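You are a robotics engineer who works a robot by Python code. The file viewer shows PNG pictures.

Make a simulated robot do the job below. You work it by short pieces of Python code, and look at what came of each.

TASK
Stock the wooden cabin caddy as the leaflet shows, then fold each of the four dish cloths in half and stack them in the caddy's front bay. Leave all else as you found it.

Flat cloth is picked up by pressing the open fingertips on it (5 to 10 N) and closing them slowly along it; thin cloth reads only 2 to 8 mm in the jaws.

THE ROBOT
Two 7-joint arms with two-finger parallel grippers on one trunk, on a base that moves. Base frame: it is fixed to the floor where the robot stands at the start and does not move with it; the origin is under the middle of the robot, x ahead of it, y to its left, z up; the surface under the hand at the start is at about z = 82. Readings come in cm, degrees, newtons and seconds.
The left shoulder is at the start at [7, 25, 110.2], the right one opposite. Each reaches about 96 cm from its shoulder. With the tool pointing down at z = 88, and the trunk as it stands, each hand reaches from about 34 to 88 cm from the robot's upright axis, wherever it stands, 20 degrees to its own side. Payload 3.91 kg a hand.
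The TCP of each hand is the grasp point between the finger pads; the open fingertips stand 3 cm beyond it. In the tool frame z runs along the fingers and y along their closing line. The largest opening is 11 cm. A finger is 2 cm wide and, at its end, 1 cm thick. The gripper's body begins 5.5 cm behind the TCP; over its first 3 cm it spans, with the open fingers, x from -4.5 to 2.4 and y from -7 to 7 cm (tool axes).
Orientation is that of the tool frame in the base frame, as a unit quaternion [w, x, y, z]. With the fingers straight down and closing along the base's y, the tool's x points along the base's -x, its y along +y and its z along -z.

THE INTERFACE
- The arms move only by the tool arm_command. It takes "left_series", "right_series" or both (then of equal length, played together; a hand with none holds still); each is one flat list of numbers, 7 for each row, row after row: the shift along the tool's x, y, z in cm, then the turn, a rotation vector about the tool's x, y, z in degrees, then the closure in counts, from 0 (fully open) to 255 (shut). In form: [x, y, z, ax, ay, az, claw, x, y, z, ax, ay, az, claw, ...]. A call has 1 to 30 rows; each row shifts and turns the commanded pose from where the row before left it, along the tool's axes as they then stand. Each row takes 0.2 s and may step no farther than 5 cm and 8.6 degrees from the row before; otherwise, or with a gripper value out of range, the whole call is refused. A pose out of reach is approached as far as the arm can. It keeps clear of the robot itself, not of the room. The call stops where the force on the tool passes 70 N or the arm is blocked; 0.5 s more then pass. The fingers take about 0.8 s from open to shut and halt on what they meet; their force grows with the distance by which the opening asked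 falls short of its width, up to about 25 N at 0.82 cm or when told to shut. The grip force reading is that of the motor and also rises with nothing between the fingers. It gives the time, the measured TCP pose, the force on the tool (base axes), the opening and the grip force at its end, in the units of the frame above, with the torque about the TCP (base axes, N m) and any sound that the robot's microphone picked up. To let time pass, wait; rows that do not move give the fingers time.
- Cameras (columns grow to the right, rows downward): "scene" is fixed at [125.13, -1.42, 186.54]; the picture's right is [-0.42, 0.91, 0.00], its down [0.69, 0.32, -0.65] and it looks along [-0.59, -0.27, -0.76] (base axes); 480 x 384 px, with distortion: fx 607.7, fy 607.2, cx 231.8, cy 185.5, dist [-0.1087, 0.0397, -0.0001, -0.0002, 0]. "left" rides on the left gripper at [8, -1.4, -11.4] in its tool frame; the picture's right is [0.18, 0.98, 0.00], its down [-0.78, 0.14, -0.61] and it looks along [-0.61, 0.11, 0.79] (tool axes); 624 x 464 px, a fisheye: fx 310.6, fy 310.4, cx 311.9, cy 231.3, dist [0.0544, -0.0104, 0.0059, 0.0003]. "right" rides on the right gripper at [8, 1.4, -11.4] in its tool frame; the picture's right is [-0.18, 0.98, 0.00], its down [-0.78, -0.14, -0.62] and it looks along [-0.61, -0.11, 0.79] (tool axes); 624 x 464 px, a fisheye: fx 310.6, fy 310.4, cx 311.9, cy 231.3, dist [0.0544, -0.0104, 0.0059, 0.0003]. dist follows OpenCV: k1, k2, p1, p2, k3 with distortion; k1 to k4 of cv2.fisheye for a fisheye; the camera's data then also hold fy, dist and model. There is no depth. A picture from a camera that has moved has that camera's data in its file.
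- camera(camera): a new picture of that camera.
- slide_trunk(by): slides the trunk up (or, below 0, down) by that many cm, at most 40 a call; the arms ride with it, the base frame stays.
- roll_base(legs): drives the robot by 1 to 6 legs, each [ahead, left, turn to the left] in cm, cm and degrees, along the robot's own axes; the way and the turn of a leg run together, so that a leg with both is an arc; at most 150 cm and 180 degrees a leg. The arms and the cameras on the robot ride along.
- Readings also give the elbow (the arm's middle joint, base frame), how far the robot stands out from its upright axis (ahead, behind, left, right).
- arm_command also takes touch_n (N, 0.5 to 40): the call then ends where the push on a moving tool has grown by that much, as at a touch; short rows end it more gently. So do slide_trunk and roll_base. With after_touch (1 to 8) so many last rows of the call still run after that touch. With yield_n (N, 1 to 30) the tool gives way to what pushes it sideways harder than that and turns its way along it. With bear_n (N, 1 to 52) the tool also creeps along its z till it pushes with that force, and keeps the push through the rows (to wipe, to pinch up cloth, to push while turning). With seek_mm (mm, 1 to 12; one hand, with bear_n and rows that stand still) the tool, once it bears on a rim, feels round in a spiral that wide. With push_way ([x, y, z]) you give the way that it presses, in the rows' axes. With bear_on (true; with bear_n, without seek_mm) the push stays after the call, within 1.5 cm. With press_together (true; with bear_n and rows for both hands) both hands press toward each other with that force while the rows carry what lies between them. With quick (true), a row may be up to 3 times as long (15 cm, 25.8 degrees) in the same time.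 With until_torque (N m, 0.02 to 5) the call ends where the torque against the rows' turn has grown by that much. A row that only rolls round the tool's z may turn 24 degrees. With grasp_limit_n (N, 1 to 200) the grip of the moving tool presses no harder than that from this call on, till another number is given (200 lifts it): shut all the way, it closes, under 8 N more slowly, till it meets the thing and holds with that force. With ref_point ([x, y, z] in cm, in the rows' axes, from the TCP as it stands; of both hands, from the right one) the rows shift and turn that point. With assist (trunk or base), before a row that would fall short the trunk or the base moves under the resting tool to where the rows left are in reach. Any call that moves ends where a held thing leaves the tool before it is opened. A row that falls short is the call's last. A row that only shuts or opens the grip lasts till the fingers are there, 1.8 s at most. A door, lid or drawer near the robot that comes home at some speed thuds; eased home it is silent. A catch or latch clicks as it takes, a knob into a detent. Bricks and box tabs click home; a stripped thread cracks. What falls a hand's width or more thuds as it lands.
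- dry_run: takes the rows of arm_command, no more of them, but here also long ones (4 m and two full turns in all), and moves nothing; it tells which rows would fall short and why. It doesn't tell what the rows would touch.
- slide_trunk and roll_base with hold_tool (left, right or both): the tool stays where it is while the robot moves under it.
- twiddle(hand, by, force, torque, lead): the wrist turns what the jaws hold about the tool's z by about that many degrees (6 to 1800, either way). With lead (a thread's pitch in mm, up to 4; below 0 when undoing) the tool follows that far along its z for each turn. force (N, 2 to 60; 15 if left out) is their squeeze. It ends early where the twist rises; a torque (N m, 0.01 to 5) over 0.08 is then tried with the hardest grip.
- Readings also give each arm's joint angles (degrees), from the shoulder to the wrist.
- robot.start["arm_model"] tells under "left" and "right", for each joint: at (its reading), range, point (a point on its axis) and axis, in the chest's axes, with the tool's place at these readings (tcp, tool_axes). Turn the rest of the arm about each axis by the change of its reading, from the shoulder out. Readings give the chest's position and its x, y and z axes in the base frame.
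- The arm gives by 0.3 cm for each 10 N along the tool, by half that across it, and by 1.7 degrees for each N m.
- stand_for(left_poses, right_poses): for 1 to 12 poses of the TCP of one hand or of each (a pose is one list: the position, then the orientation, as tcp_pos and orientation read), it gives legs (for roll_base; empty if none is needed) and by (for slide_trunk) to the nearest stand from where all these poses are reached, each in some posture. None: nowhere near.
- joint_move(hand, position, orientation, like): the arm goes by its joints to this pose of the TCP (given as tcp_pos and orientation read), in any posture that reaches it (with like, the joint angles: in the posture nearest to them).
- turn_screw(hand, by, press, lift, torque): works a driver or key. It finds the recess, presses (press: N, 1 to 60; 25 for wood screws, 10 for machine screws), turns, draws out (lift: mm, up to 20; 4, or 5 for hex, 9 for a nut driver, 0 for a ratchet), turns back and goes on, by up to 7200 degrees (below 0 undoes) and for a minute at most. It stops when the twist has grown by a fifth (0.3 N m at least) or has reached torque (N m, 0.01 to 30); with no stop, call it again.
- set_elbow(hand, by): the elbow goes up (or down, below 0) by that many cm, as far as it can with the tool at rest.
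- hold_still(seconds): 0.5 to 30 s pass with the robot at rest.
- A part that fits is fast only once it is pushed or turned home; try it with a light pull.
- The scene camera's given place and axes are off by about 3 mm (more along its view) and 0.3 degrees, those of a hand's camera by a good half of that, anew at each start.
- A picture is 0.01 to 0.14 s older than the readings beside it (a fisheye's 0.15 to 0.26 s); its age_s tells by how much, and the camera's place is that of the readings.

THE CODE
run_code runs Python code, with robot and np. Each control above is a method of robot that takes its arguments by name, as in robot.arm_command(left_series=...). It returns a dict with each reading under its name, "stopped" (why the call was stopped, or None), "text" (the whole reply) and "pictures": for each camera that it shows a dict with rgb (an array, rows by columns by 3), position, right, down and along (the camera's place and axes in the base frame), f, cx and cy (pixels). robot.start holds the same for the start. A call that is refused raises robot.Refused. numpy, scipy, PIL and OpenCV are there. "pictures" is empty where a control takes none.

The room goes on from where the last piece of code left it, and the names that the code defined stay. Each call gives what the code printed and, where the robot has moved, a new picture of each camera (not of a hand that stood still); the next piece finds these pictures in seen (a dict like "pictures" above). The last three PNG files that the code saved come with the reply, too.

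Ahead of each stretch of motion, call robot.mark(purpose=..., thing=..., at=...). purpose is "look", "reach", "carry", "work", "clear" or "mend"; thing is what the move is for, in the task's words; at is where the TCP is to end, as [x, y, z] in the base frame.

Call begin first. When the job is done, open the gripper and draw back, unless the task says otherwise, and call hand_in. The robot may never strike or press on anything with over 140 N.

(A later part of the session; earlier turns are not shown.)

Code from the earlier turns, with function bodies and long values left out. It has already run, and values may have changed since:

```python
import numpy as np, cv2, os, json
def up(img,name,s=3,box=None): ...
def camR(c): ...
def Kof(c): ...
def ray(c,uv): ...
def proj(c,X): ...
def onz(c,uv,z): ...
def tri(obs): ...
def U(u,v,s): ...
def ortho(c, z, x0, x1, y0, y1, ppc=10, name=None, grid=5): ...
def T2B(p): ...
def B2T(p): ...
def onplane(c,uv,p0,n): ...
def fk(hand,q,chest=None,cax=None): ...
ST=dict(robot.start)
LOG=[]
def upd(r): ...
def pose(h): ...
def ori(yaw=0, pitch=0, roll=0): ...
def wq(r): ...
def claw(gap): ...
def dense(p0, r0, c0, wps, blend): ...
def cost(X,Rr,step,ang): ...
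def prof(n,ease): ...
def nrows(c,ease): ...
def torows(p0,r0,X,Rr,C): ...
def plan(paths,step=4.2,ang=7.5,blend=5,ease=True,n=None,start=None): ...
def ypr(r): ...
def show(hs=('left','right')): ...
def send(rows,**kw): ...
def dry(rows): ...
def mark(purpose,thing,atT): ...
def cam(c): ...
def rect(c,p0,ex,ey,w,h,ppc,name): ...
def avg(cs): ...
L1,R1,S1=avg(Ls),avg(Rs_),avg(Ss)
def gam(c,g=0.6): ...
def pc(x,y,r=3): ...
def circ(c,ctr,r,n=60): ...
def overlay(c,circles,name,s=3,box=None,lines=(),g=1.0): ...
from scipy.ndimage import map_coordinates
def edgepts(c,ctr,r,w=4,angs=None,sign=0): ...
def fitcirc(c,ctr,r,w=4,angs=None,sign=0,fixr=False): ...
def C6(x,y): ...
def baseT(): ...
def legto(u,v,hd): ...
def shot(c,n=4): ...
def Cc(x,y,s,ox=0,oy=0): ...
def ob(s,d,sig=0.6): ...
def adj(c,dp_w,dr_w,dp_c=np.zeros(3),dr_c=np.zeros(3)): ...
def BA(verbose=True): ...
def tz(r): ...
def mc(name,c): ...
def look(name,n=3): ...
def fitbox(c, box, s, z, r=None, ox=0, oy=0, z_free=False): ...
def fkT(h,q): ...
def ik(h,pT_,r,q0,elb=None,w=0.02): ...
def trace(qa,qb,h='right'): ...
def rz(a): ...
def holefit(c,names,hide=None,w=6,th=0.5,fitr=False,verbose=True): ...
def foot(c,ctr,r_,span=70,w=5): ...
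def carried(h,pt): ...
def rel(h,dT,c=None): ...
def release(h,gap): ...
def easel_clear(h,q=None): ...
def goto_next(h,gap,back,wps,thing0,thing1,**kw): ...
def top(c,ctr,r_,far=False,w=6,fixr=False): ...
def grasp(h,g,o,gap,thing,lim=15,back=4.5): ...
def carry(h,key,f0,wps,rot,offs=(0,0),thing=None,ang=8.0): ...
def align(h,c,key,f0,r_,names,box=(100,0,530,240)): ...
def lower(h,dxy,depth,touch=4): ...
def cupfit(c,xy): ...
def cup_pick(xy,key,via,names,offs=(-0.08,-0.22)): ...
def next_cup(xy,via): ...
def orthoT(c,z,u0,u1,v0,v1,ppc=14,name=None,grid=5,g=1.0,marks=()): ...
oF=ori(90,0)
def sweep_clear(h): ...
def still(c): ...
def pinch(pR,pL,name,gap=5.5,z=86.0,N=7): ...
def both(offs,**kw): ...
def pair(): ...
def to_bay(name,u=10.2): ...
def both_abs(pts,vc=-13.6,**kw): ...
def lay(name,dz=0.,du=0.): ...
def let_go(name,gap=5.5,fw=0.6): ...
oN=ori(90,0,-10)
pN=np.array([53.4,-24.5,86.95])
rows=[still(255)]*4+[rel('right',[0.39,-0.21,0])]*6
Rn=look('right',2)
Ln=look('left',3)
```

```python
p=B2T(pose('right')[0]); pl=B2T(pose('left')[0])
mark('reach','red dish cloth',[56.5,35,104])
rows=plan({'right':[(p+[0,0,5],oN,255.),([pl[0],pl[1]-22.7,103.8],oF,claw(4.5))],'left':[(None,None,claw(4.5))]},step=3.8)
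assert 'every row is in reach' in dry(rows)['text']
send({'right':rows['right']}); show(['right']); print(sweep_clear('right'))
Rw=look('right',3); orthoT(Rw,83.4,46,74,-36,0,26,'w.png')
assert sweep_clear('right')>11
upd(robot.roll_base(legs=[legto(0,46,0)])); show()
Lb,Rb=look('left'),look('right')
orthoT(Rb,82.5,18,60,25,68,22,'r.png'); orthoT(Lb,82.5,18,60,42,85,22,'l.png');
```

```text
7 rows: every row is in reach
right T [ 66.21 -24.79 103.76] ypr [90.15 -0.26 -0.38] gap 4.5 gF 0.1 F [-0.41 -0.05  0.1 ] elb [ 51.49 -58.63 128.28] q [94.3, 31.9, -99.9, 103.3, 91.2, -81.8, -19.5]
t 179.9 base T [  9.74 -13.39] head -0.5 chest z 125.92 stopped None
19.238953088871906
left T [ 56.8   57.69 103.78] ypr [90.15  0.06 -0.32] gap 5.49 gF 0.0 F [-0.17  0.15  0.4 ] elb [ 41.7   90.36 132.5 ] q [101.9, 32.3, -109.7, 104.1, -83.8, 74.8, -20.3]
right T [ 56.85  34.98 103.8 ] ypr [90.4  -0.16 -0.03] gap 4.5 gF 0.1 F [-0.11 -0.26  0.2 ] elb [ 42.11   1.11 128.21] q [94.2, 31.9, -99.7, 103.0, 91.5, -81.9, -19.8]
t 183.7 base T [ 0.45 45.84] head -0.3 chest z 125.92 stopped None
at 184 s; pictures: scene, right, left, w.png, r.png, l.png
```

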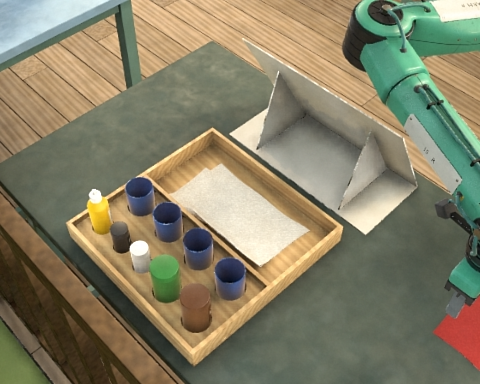

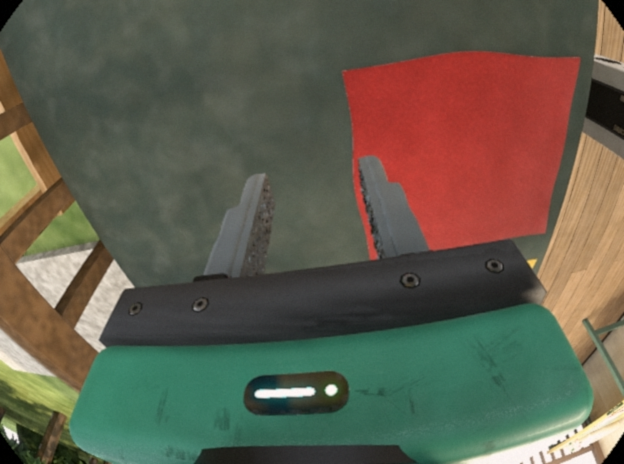

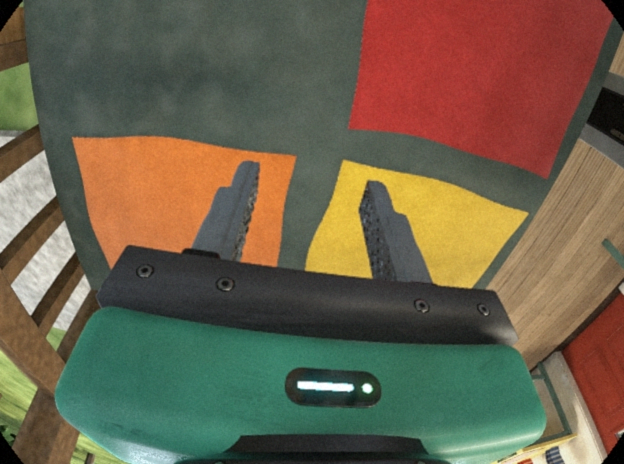

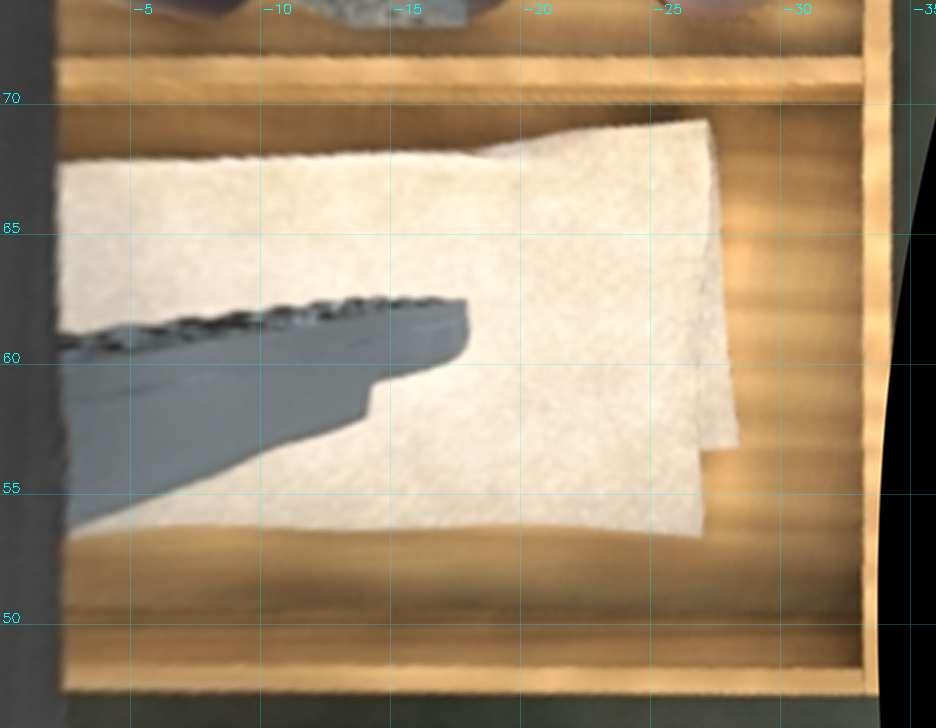

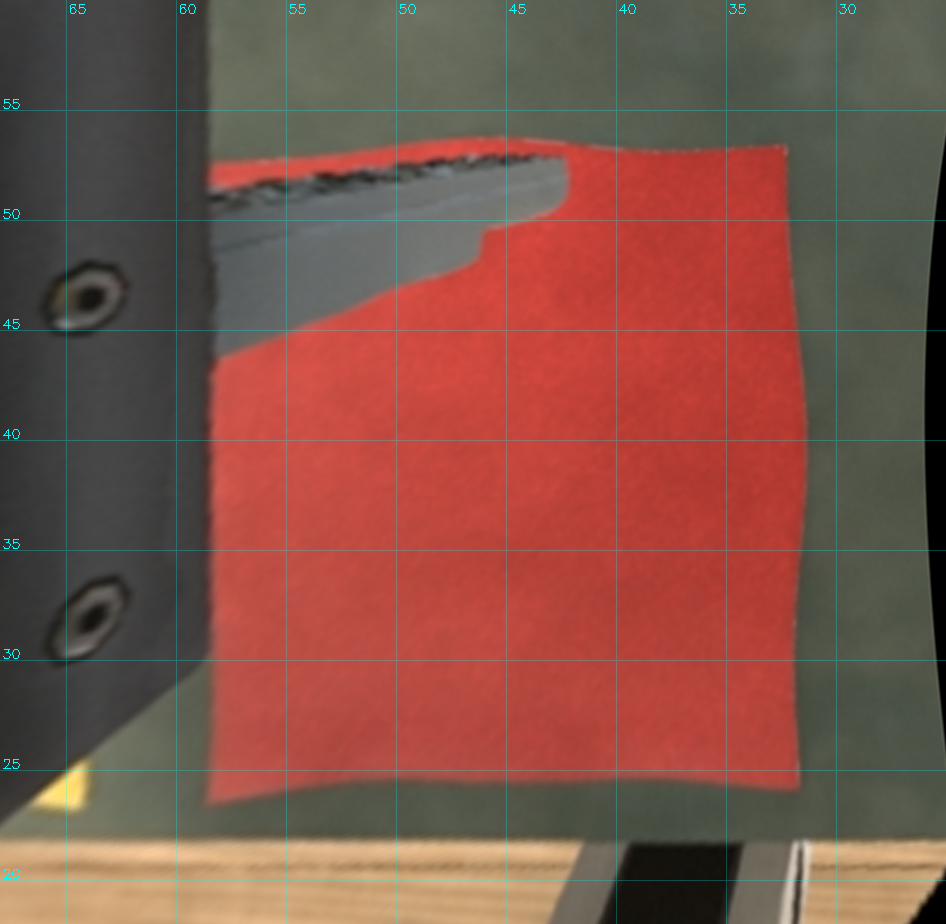

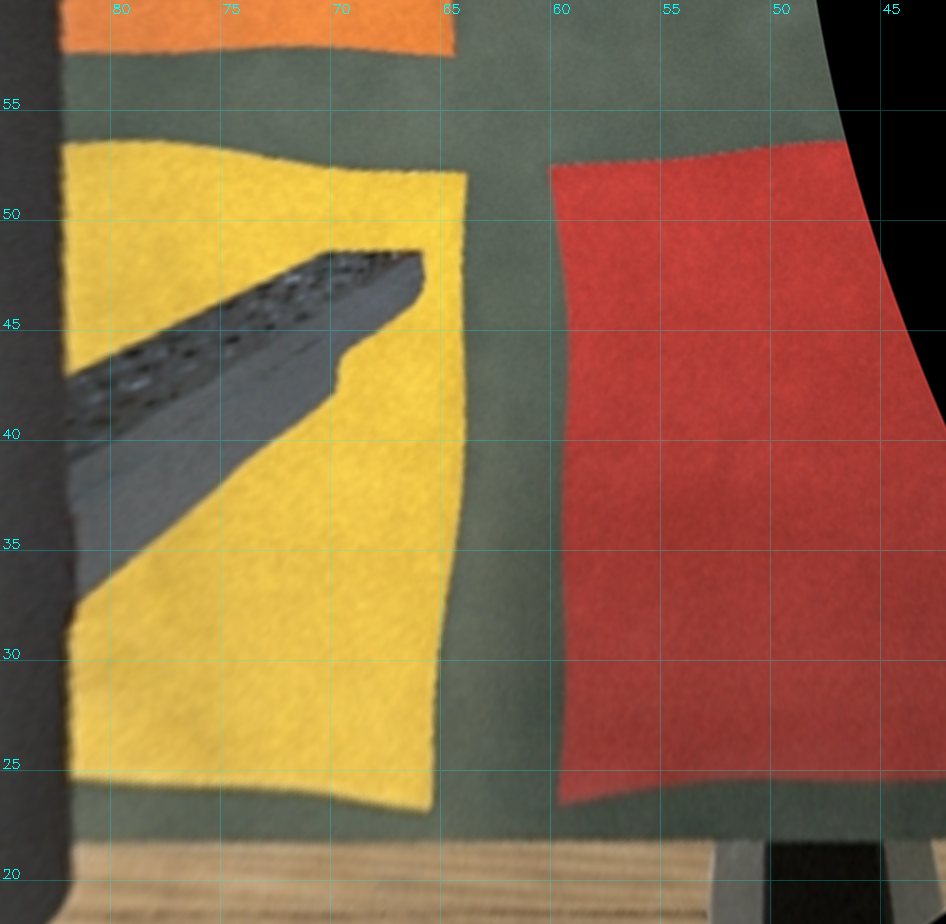

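```python
def edge_u(c,v,u,w=2.0,z=82.5):
    us=np.arange(u-w,u+w,0.04); out=[]
    img=cv2.GaussianBlur(c['rgb'].astype(np.float32),(0,0),0.7)
    for vv in (v-0.6,v,v+0.6):
        q=proj(c,T2B(np.c_[us,np.full(len(us),vv),np.full(len(us),z)]))
        val=np.stack([map_coordinates(img[...,k],[q[:,1],q[:,0]],order=3,mode='nearest') for k in range(3)],-1)
        g=np.linalg.norm(np.gradient(val,axis=0),axis=1); out.append(us[g.argmax()])
    return float(np.median(out))
def halves(L=14.6,w=1.6):
    res={}
    for h,nm in(('right','r.png'),('left','l.png')):
        c=look(h,2); p=B2T(pose(h)[0]); a=edge_u(c,p[1],p[0]-L,w); b=edge_u(c,p[1],p[0]+L,w); res[h]=(a,b,p[0])
        print(h,'near %.2f far %.2f mid %.2f tcp %.2f  near-far %.2f'%(a,b,(a+b)/2,p[0],2*p[0]-a-b))
        orthoT(c,82.5,p[0]-19,p[0]+19,p[1]-10,p[1]+8,22,nm,marks=[(a,p[1]),(b,p[1]),p])
    return res
def descend(pR,pL,name,gap=4.5,z=86.1):
    mark('reach',name,[pR[0],pR[1],85.4])
    paths={h:[([p[0],p[1],z+4],oF,claw(gap)),([p[0],p[1],z],oF,claw(gap))] for h,p in(('right',pR),('left',pL))}
    rows=plan(paths,step=3.6); assert 'every row is in reach' in dry(rows)['text']
    send(rows); show(); print('torque',[B2T(ST[h+'_ft_torque']) for h in('left','right')]); return halves()
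H=descend([38.65,34.1],[38.2,56.7],'red dish cloth')
```

```text
9 rows: every row is in reach
left T [38.16 56.58 86.08] ypr [90.15  0.13  0.19] gap 4.5 gF 0.0 F [0.19 0.07 0.  ] elb [ 42.58  89.44 121.68] q [84.8, 30.5, -122.2, 124.6, -115.4, 65.0, 11.6]
right T [38.59 34.06 86.06] ypr [89.9   0.16  0.03] gap 4.5 gF 0.1 F [-0.19 -0.07  0.1 ] elb [ 39.91  -0.95 117.51] q [76.8, 35.1, -113.1, 124.4, 62.4, -71.8, 5.9]
t 186.0 base T [ 0.47 45.83] head -0.3 chest z 125.96 stopped None
torque [array([-0.  ,  0.03,  0.01]), array([ 0.03, -0.04, -0.02])]
right near 24.35 far 53.47 mid 38.91 tcp 38.59  near-far -0.64
left near 21.96 far 52.56 mid 37.26 tcp 38.16  near-far 1.80
at 186 s; pictures: scene, right, left, r.png, l.png
```

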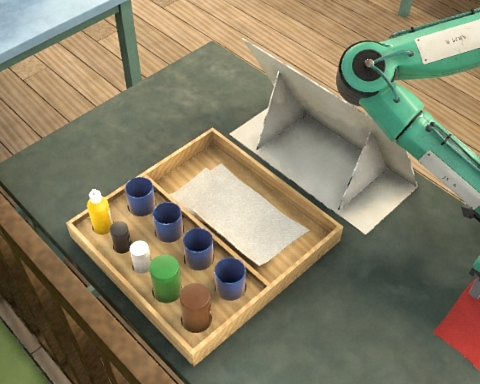

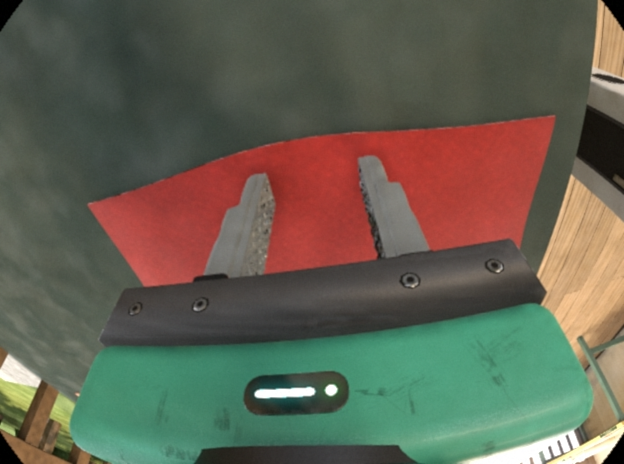

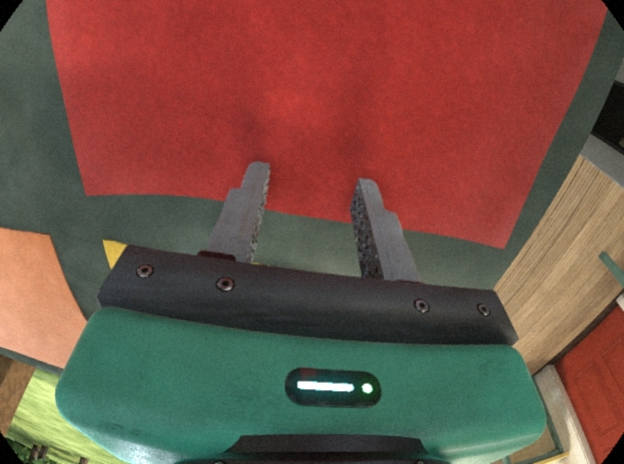

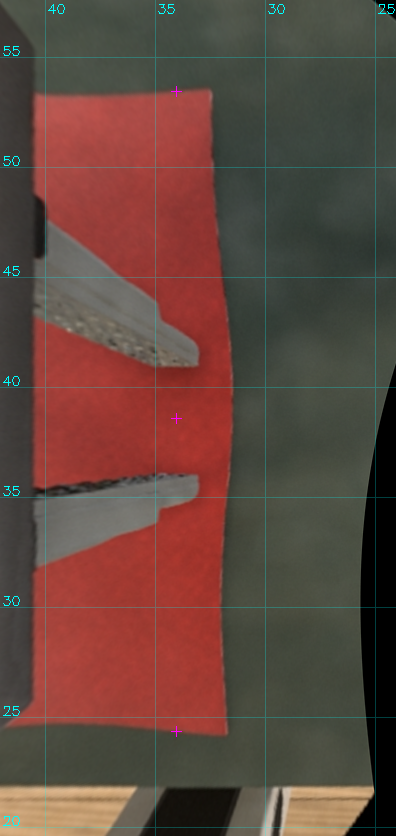

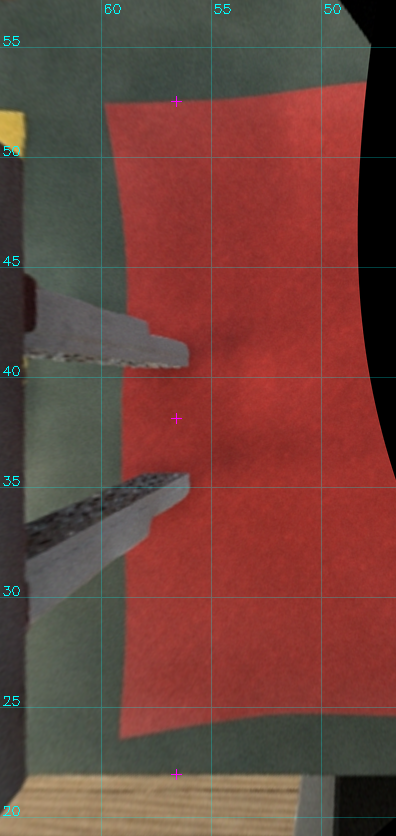

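```python
def close_on(name,gap=4.5,N=9,du=(0,0)):
    p=B2T(pose('right')[0]); mark('work',name,[p[0],p[1],85.4])
    c0=claw(gap); seq=[c0]*5+list(np.linspace(c0,255,9)[1:].round())+[255]
    rows={h:[still(c) for c in seq] for h in('right','left')}
    for h,d in zip(('right','left'),du):
        if d: rows[h][0]=rel(h,[d,0,0],c0)
    r=send(rows,bear_n=N); show(); return halves(13.0,1.8)
H=close_on('red dish cloth')
```

```text
left T [38.19 56.68 85.4 ] ypr [89.9  -0.1  -0.35] gap 0.26 gF 23.7 F [ 2.15 -1.09  9.1 ] elb [ 42.49  89.39 121.19] q [83.8, 30.5, -122.4, 123.9, -116.7, 64.6, 11.2]
right T [38.76 34.2  85.25] ypr [89.99 -0.13 -0.6 ] gap 0.26 gF 24.9 F [-0.2   0.24  9.2 ] elb [ 40.03  -0.67 116.99] q [75.9, 34.6, -113.3, 123.2, 61.2, -71.6, 5.8]
t 189.9 base T [ 0.46 45.83] head -0.3 chest z 125.98 stopped None
right near 26.00 far 51.72 mid 38.86 tcp 38.76  near-far -0.20
left near 25.59 far 50.95 mid 38.27 tcp 38.19  near-far -0.16
at 190 s; hardest press of base, trunk or arm so far: 32 N; pictures: scene, right, left, r.png, l.png
```

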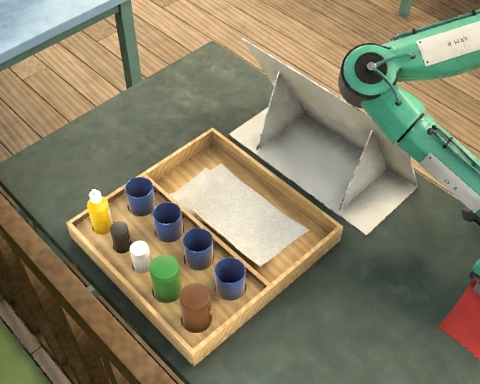

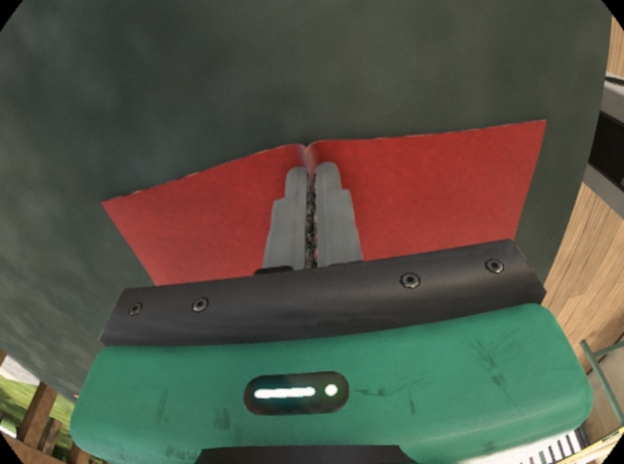

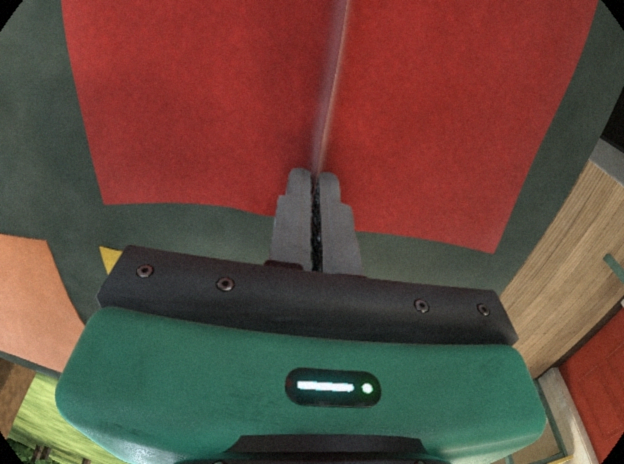

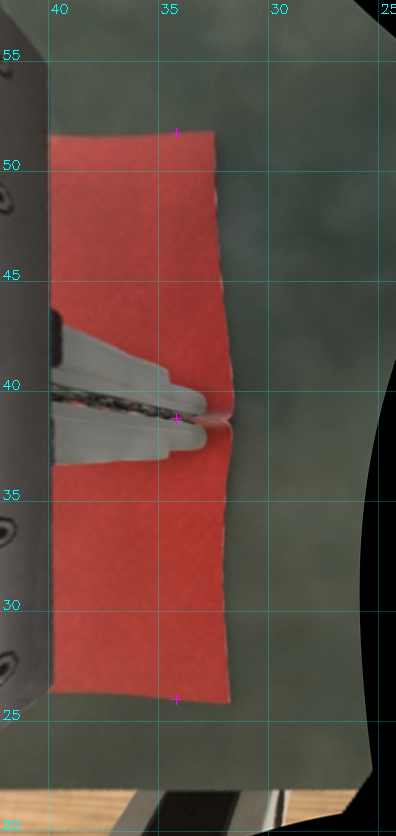

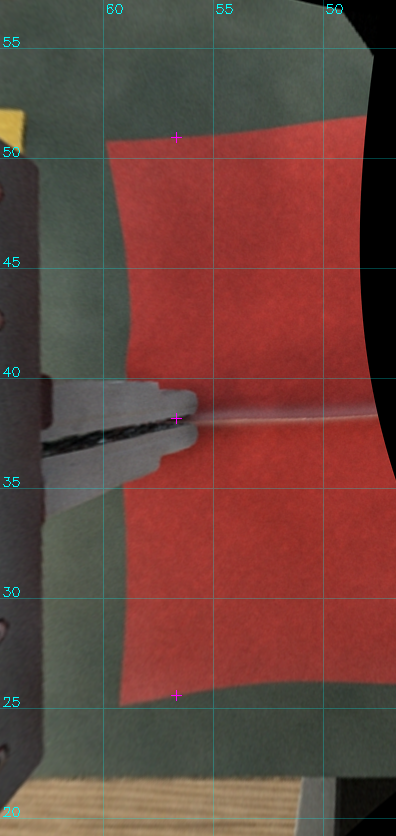

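```python
print('arm axis to easel',easel_clear('right'),easel_clear('left'))
s=shot('scene',4); up(s['rgb'],'s.png',5,(220,20,480,250))
d=np.abs(s['rgb'].astype(int)-S1['rgb'].astype(int)).sum(2).clip(0,255).astype(np.uint8); up(d,'d.png',3)
print([l for l in LOG[-1].split('\n') if 'press' in l or 'sound' in l])
```

```text
arm axis to easel 4.2853642701349415 47.24540607069852
['hardest press of base, trunk or arm so far: 32 N']
at 190 s; hardest press of base, trunk or arm so far: 32 N; pictures: s.png, d.png
```

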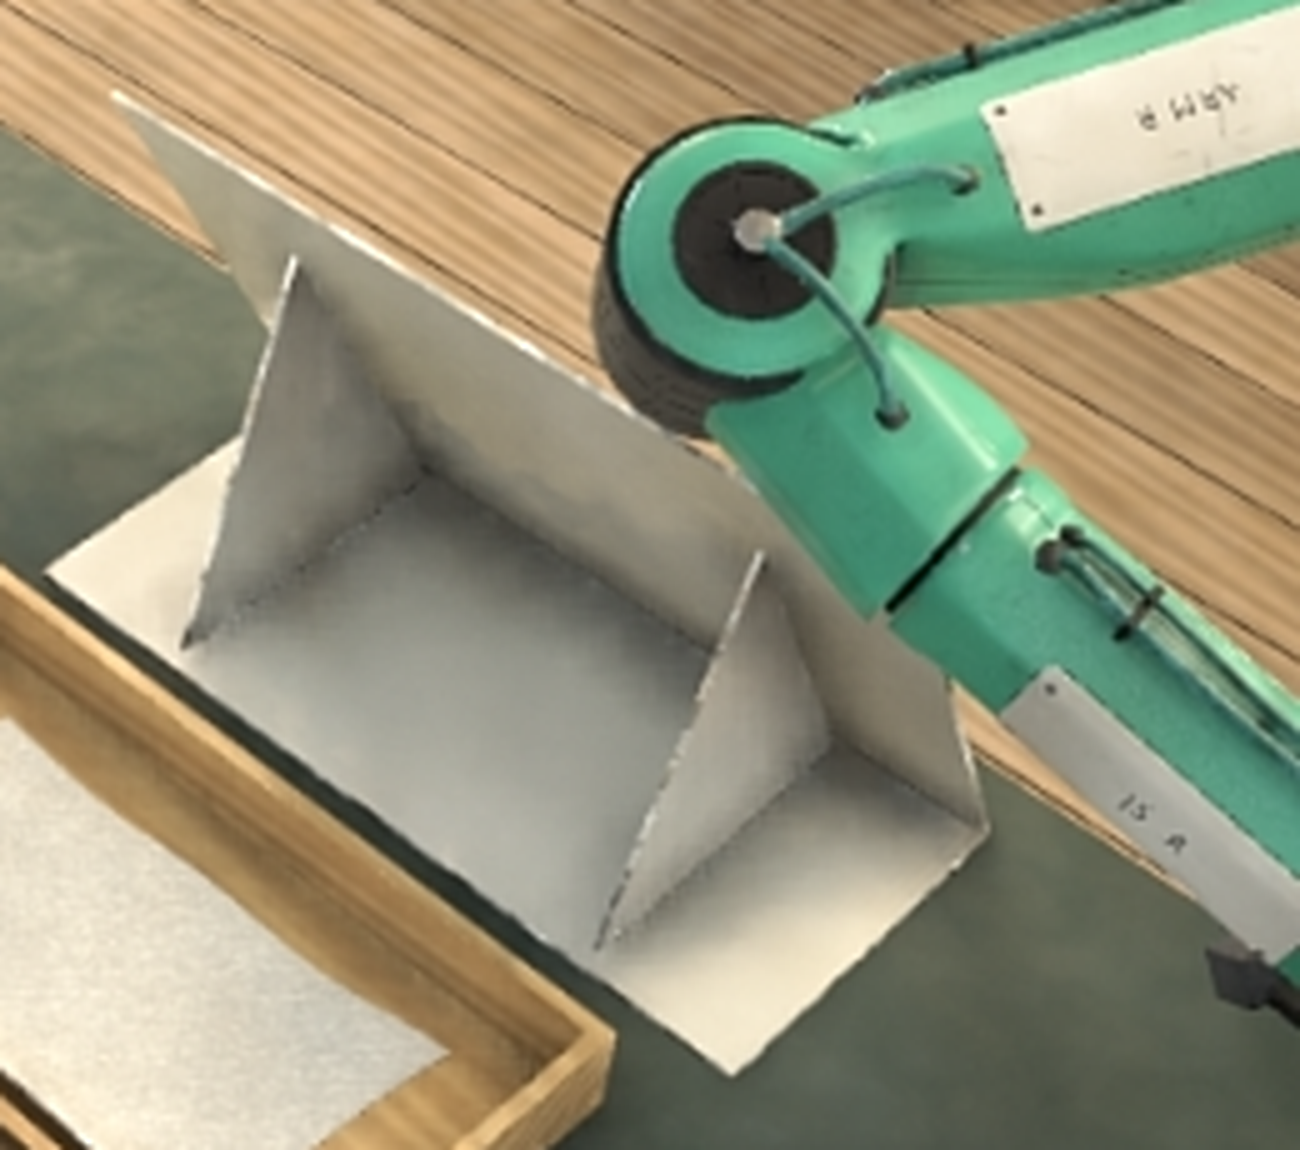

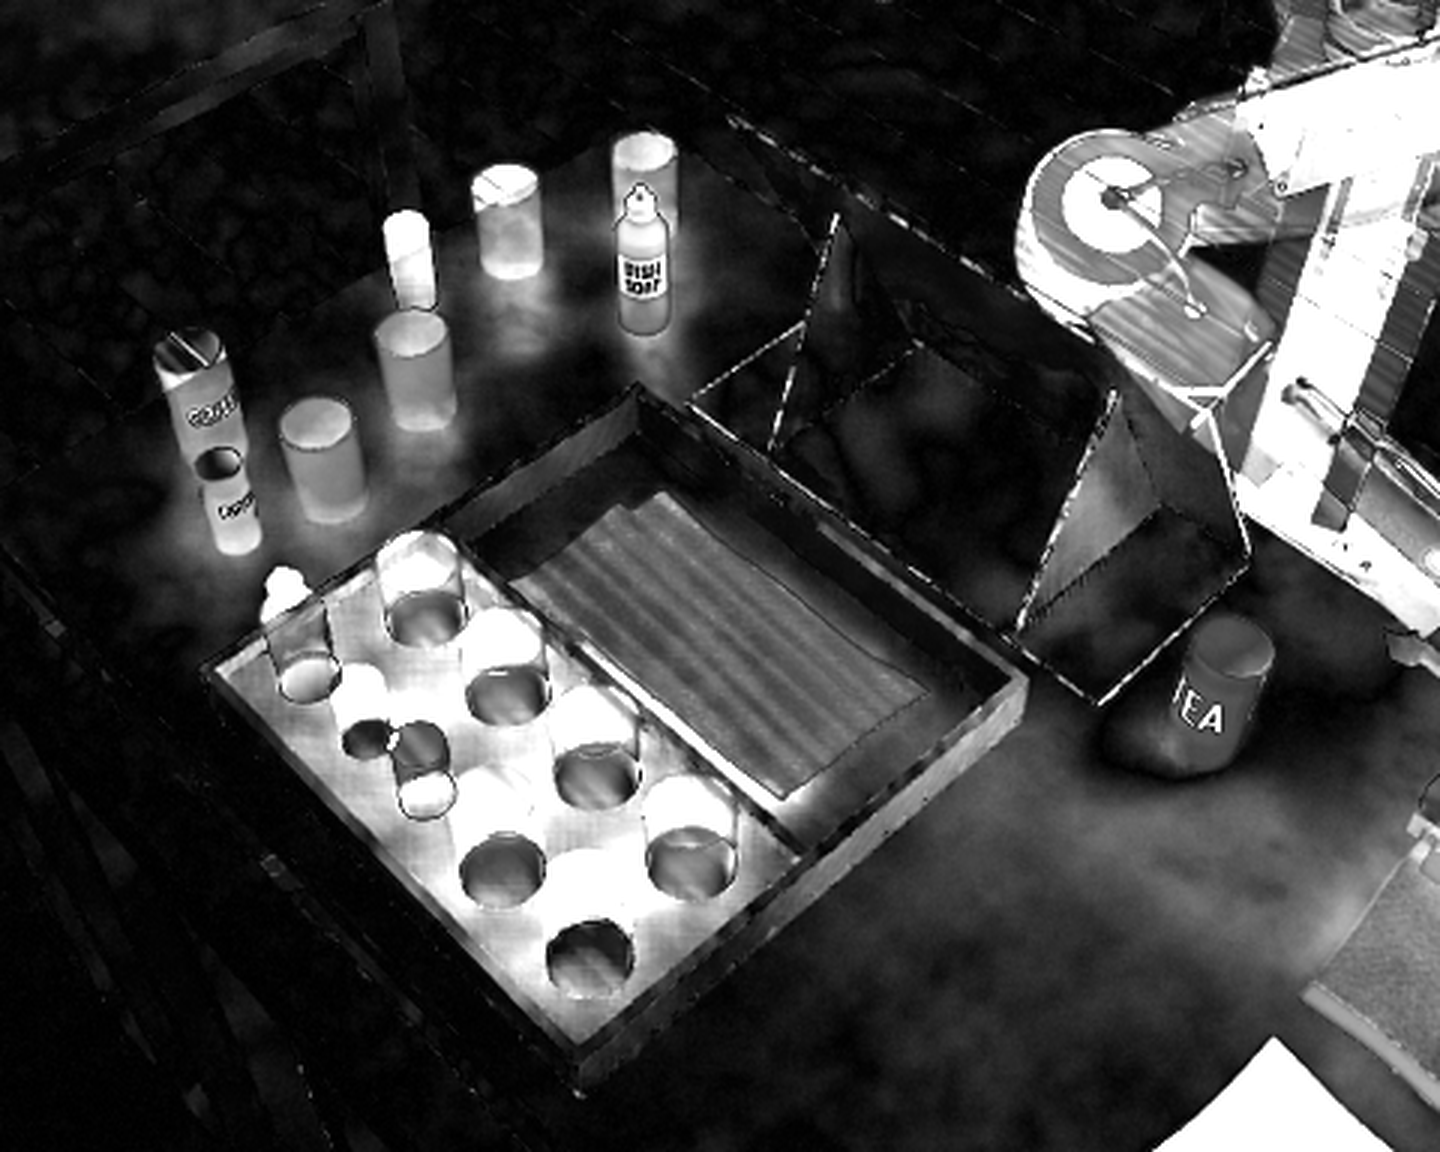

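```python
def lift(name,urel,z=106.5):
    c=pair(); u0=baseT()[0]; pl,pr=B2T(pose('left')[0]),B2T(pose('right')[0]); half=np.linalg.norm((pl-pr)[:2])/2
    mark('work',name,[u0+urel,c[1]-half,z])
    paths={h:[(np.array([p[0],p[1],101.5]),oF),(np.array([u0+urel,c[1]+s*half,z]),oF)] for h,p,s in(('left',pl,1),('right',pr,-1))}
    rows=plan(paths,step=2.2,blend=4); assert 'every row is in reach' in dry(rows)['text']
    send(rows); show(); print(sweep_clear('left'),sweep_clear('right'),easel_clear('right'))
lift('red dish cloth',49)
```

```text
14 rows: every row is in reach
left T [ 49.55  56.59 106.08] ypr [89.9   0.29  0.63] gap 0.23 gF 22.8 F [-0.17 -0.93  0.4 ] elb [ 40.75  91.63 133.48] q [103.6, 34.5, -107.0, 116.3, -83.6, 77.3, -10.6]
right T [ 49.55  34.02 105.89] ypr [89.9   0.13  0.6 ] gap 0.26 gF 24.9 F [-0.67  0.6  -0.4 ] elb [ 40.35  -1.71 128.8 ] q [95.3, 36.7, -97.6, 116.5, 92.2, -84.1, -10.7]
t 193.2 base T [ 0.46 45.83] head -0.3 chest z 125.98 stopped None
8.682906866510999 8.660810004894037 19.792971021337735
at 193 s; hardest press of base, trunk or arm so far: 32 N; pictures: scene, right, left
```

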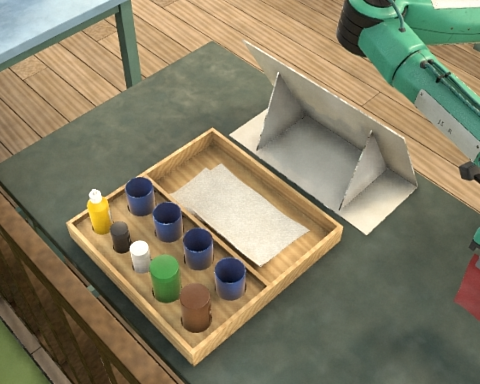

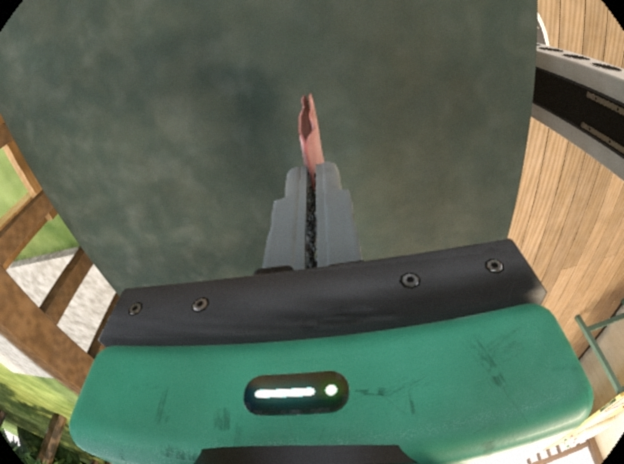

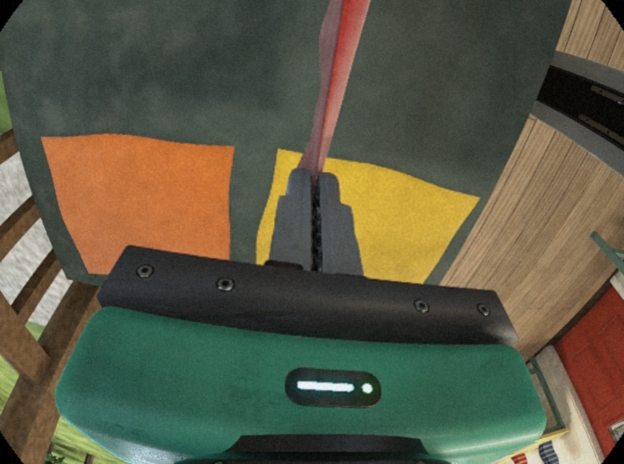

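```python
to_bay('red dish cloth'); print(easel_clear('left'),easel_clear('right'))
assert min(easel_clear('left'),easel_clear('right'))>14 and abs(pair()[1]+13.6)<2
lay('red dish cloth',dz=0.4,du=0.1)
```

```text
left T [ 59.43  -1.5  106.07] ypr [90.31  0.39  0.57] gap 0.23 gF 23.1 F [ 0.07 -0.72 -0.1 ] elb [ 50.42  33.5  133.51] q [103.6, 34.4, -107.0, 116.2, -83.6, 77.3, -10.6]
right T [ 59.54 -24.08 105.86] ypr [90.15  0.13  0.6 ] gap 0.26 gF 25.3 F [-0.41  0.48 -0.2 ] elb [ 50.55 -59.84 128.8 ] q [95.3, 36.8, -97.7, 116.5, 92.2, -84.1, -10.7]
t 197.2 base T [ 10.3  -12.86] head 0.3 chest z 125.99 stopped None
18.616216935295117 18.703842356880187
6 rows: every row is in reach
16 rows: every row is in reach
left T [66.32 -2.43 87.76] ypr [89.74  0.22  0.13] gap 0.23 gF 23.0 F [-0.52 -0.31  0.2 ] elb [ 53.74  28.68 122.99] q [86.6, 26.4, -114.3, 96.5, -96.7, 64.9, -18.1]
right T [ 66.29 -24.89  87.74] ypr [89.74 -0.03  0.16] gap 0.26 gF 24.8 F [-0.56  0.32  0.3 ] elb [ 51.95 -56.84 119.5 ] q [80.1, 31.7, -105.5, 98.0, 78.0, -70.8, -20.1]
t 202.8 base T [ 10.31 -12.85] head 0.3 chest z 126.0 stopped None
20.52747116135646 21.50996646729673
at 203 s; hardest press of base, trunk or arm so far: 32 N; pictures: scene, right, left, s.png, r.png, l.png
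```

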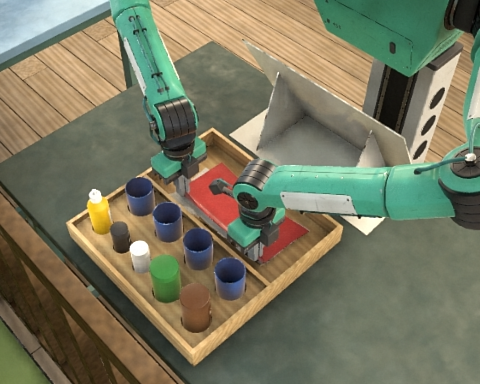

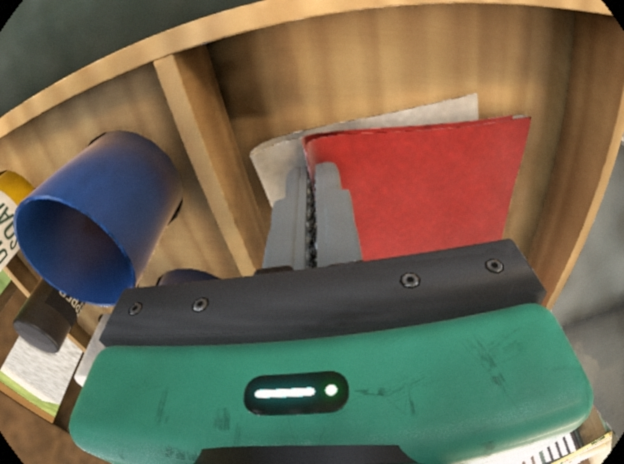

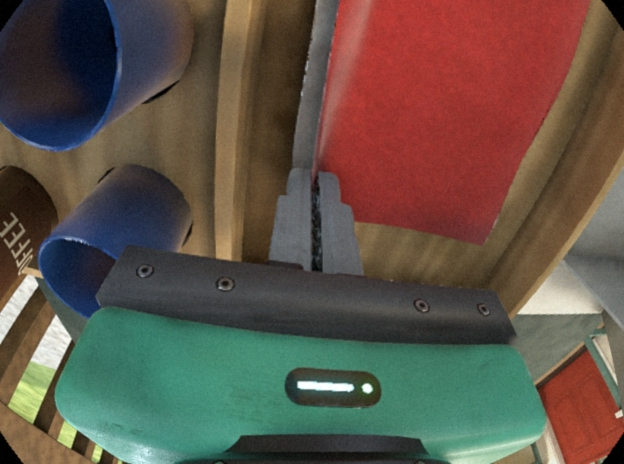

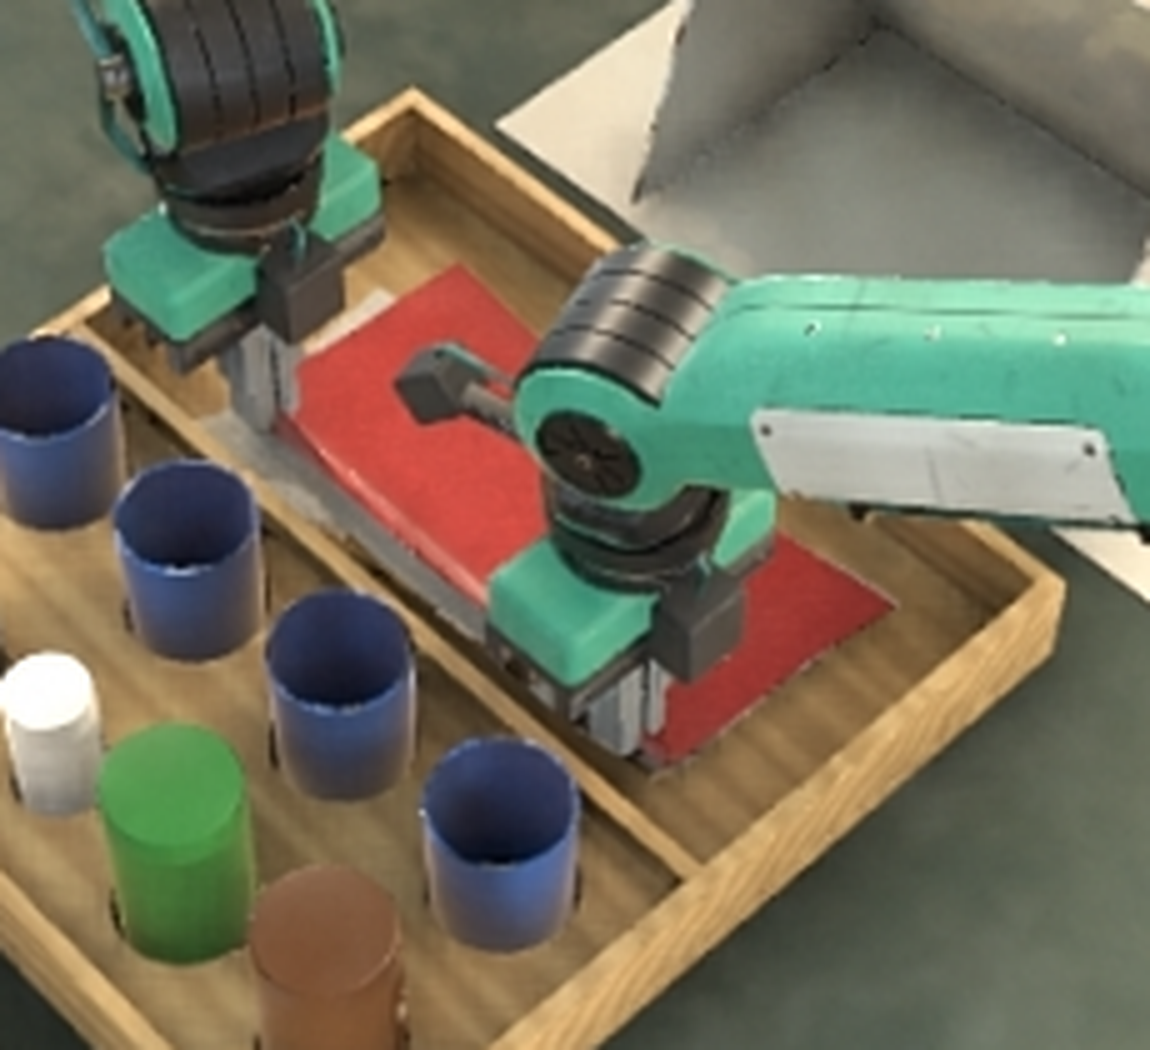

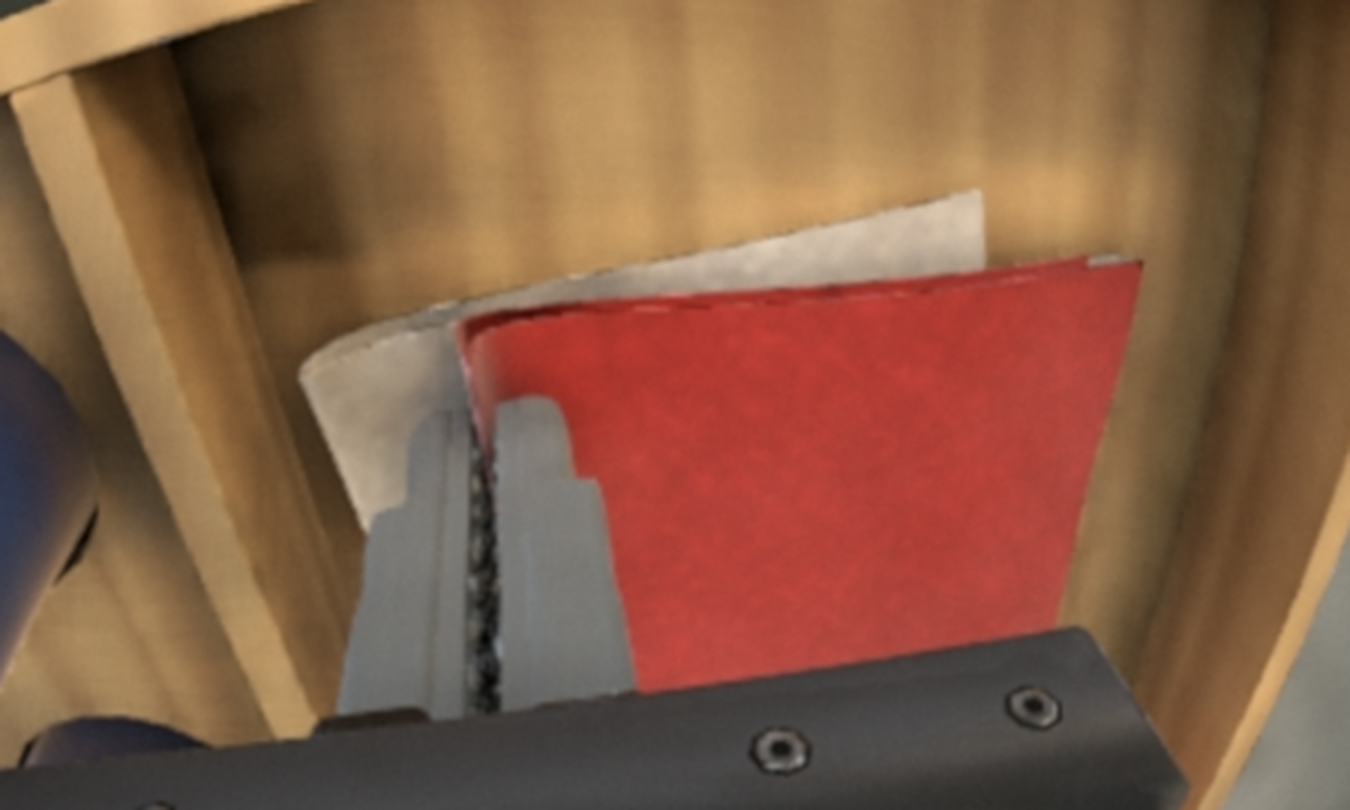

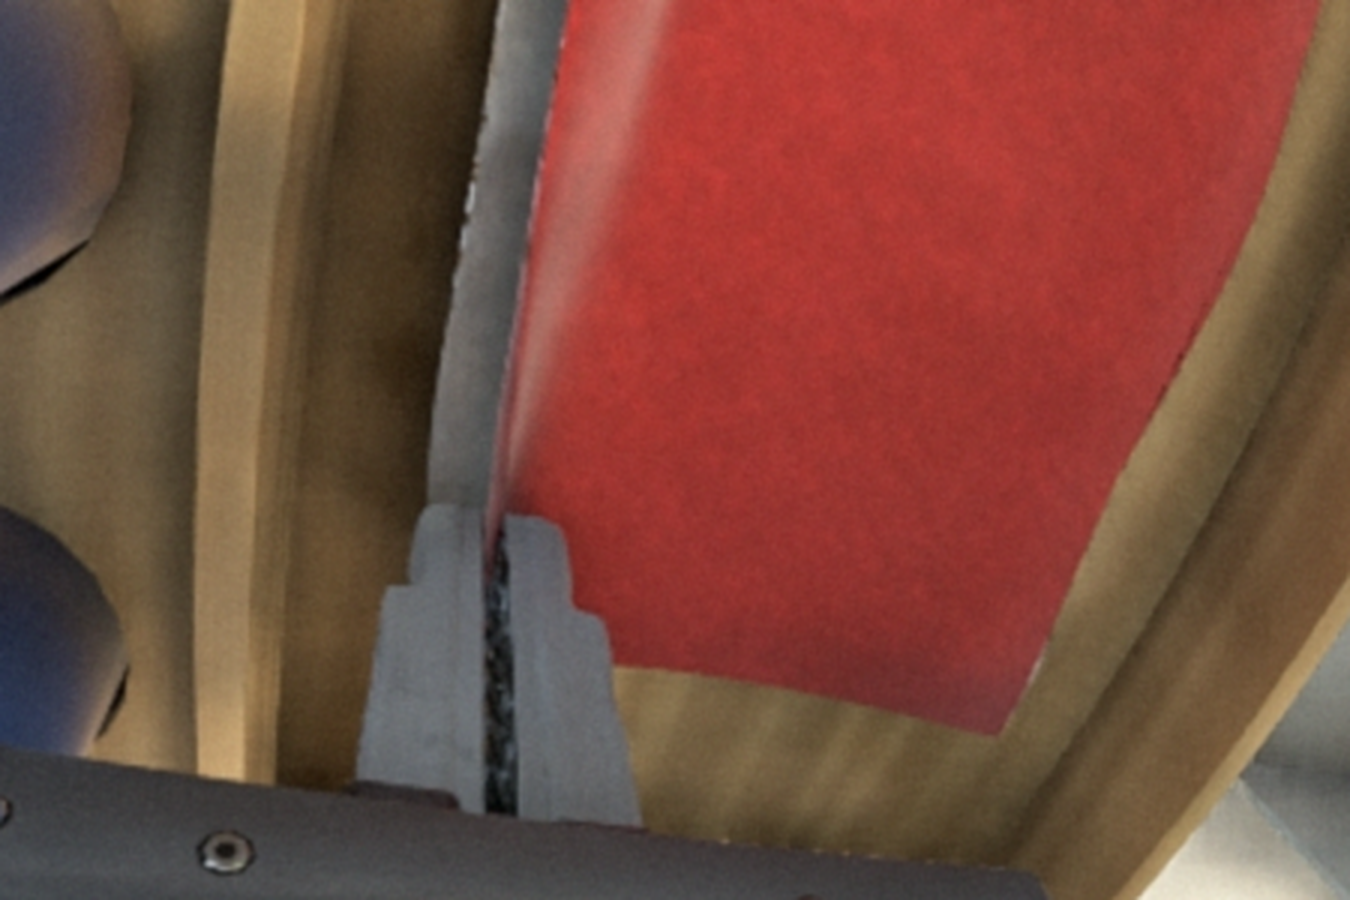

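```python
W2=let_go('red dish cloth',gap=4.5)
assert min(sweep_clear('left'),sweep_clear('right'))>14
mark('reach','yellow dish cloth',[53,61,104])
r=upd(robot.roll_base(legs=[legto(-3.5,73,0)])); show()
Lb,Rb=look('left'),look('right')
orthoT(Rb,82.5,18,60,55,98,22,'r.png'); orthoT(Lb,82.5,18,92,66,100,14,'l.png'); up(shot('scene',3)['rgb'],'s.png',5,(130,110,360,320))
```

```text
10 rows: every row is in reach
left T [ 66.28  -2.33 104.19] ypr [89.74  0.22 -0.29] gap 4.47 gF 0.0 F [ 0.24  0.2  -0.2 ] elb [ 52.19  30.98 131.98] q [100.6, 30.3, -107.4, 103.8, -84.3, 76.4, -19.0]
right T [ 66.19 -24.98 104.18] ypr [89.74  0.38 -0.26] gap 4.47 gF 0.1 F [-0.34 -0.24 -0.2 ] elb [ 51.25 -58.89 127.91] q [93.6, 35.2, -98.5, 105.4, 90.9, -82.5, -19.6]
t 205.8 base T [ 10.31 -12.85] head 0.3 chest z 126.01 stopped None
21.41394388254027 19.018816047177214
left T [ 52.96  84.88 104.17] ypr [89.74  0.13 -0.22] gap 4.47 gF 0.1 F [ 0.3  -0.21  0.2 ] elb [ 38.86 118.3  131.99] q [100.6, 30.3, -107.4, 103.8, -84.3, 76.3, -19.0]
right T [ 52.82  62.25 104.13] ypr [89.74  0.51 -0.07] gap 4.47 gF 0.1 F [-0.34 -0.24  0.1 ] elb [ 37.76  28.29 127.91] q [93.6, 35.2, -98.5, 105.4, 90.9, -82.5, -19.6]
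t 210.6 base T [-2.98 74.75] head 0.2 chest z 125.98 stopped None
at 211 s; hardest press of base, trunk or arm so far: 32 N; pictures: scene, right, left, r.png, l.png, s.png
```

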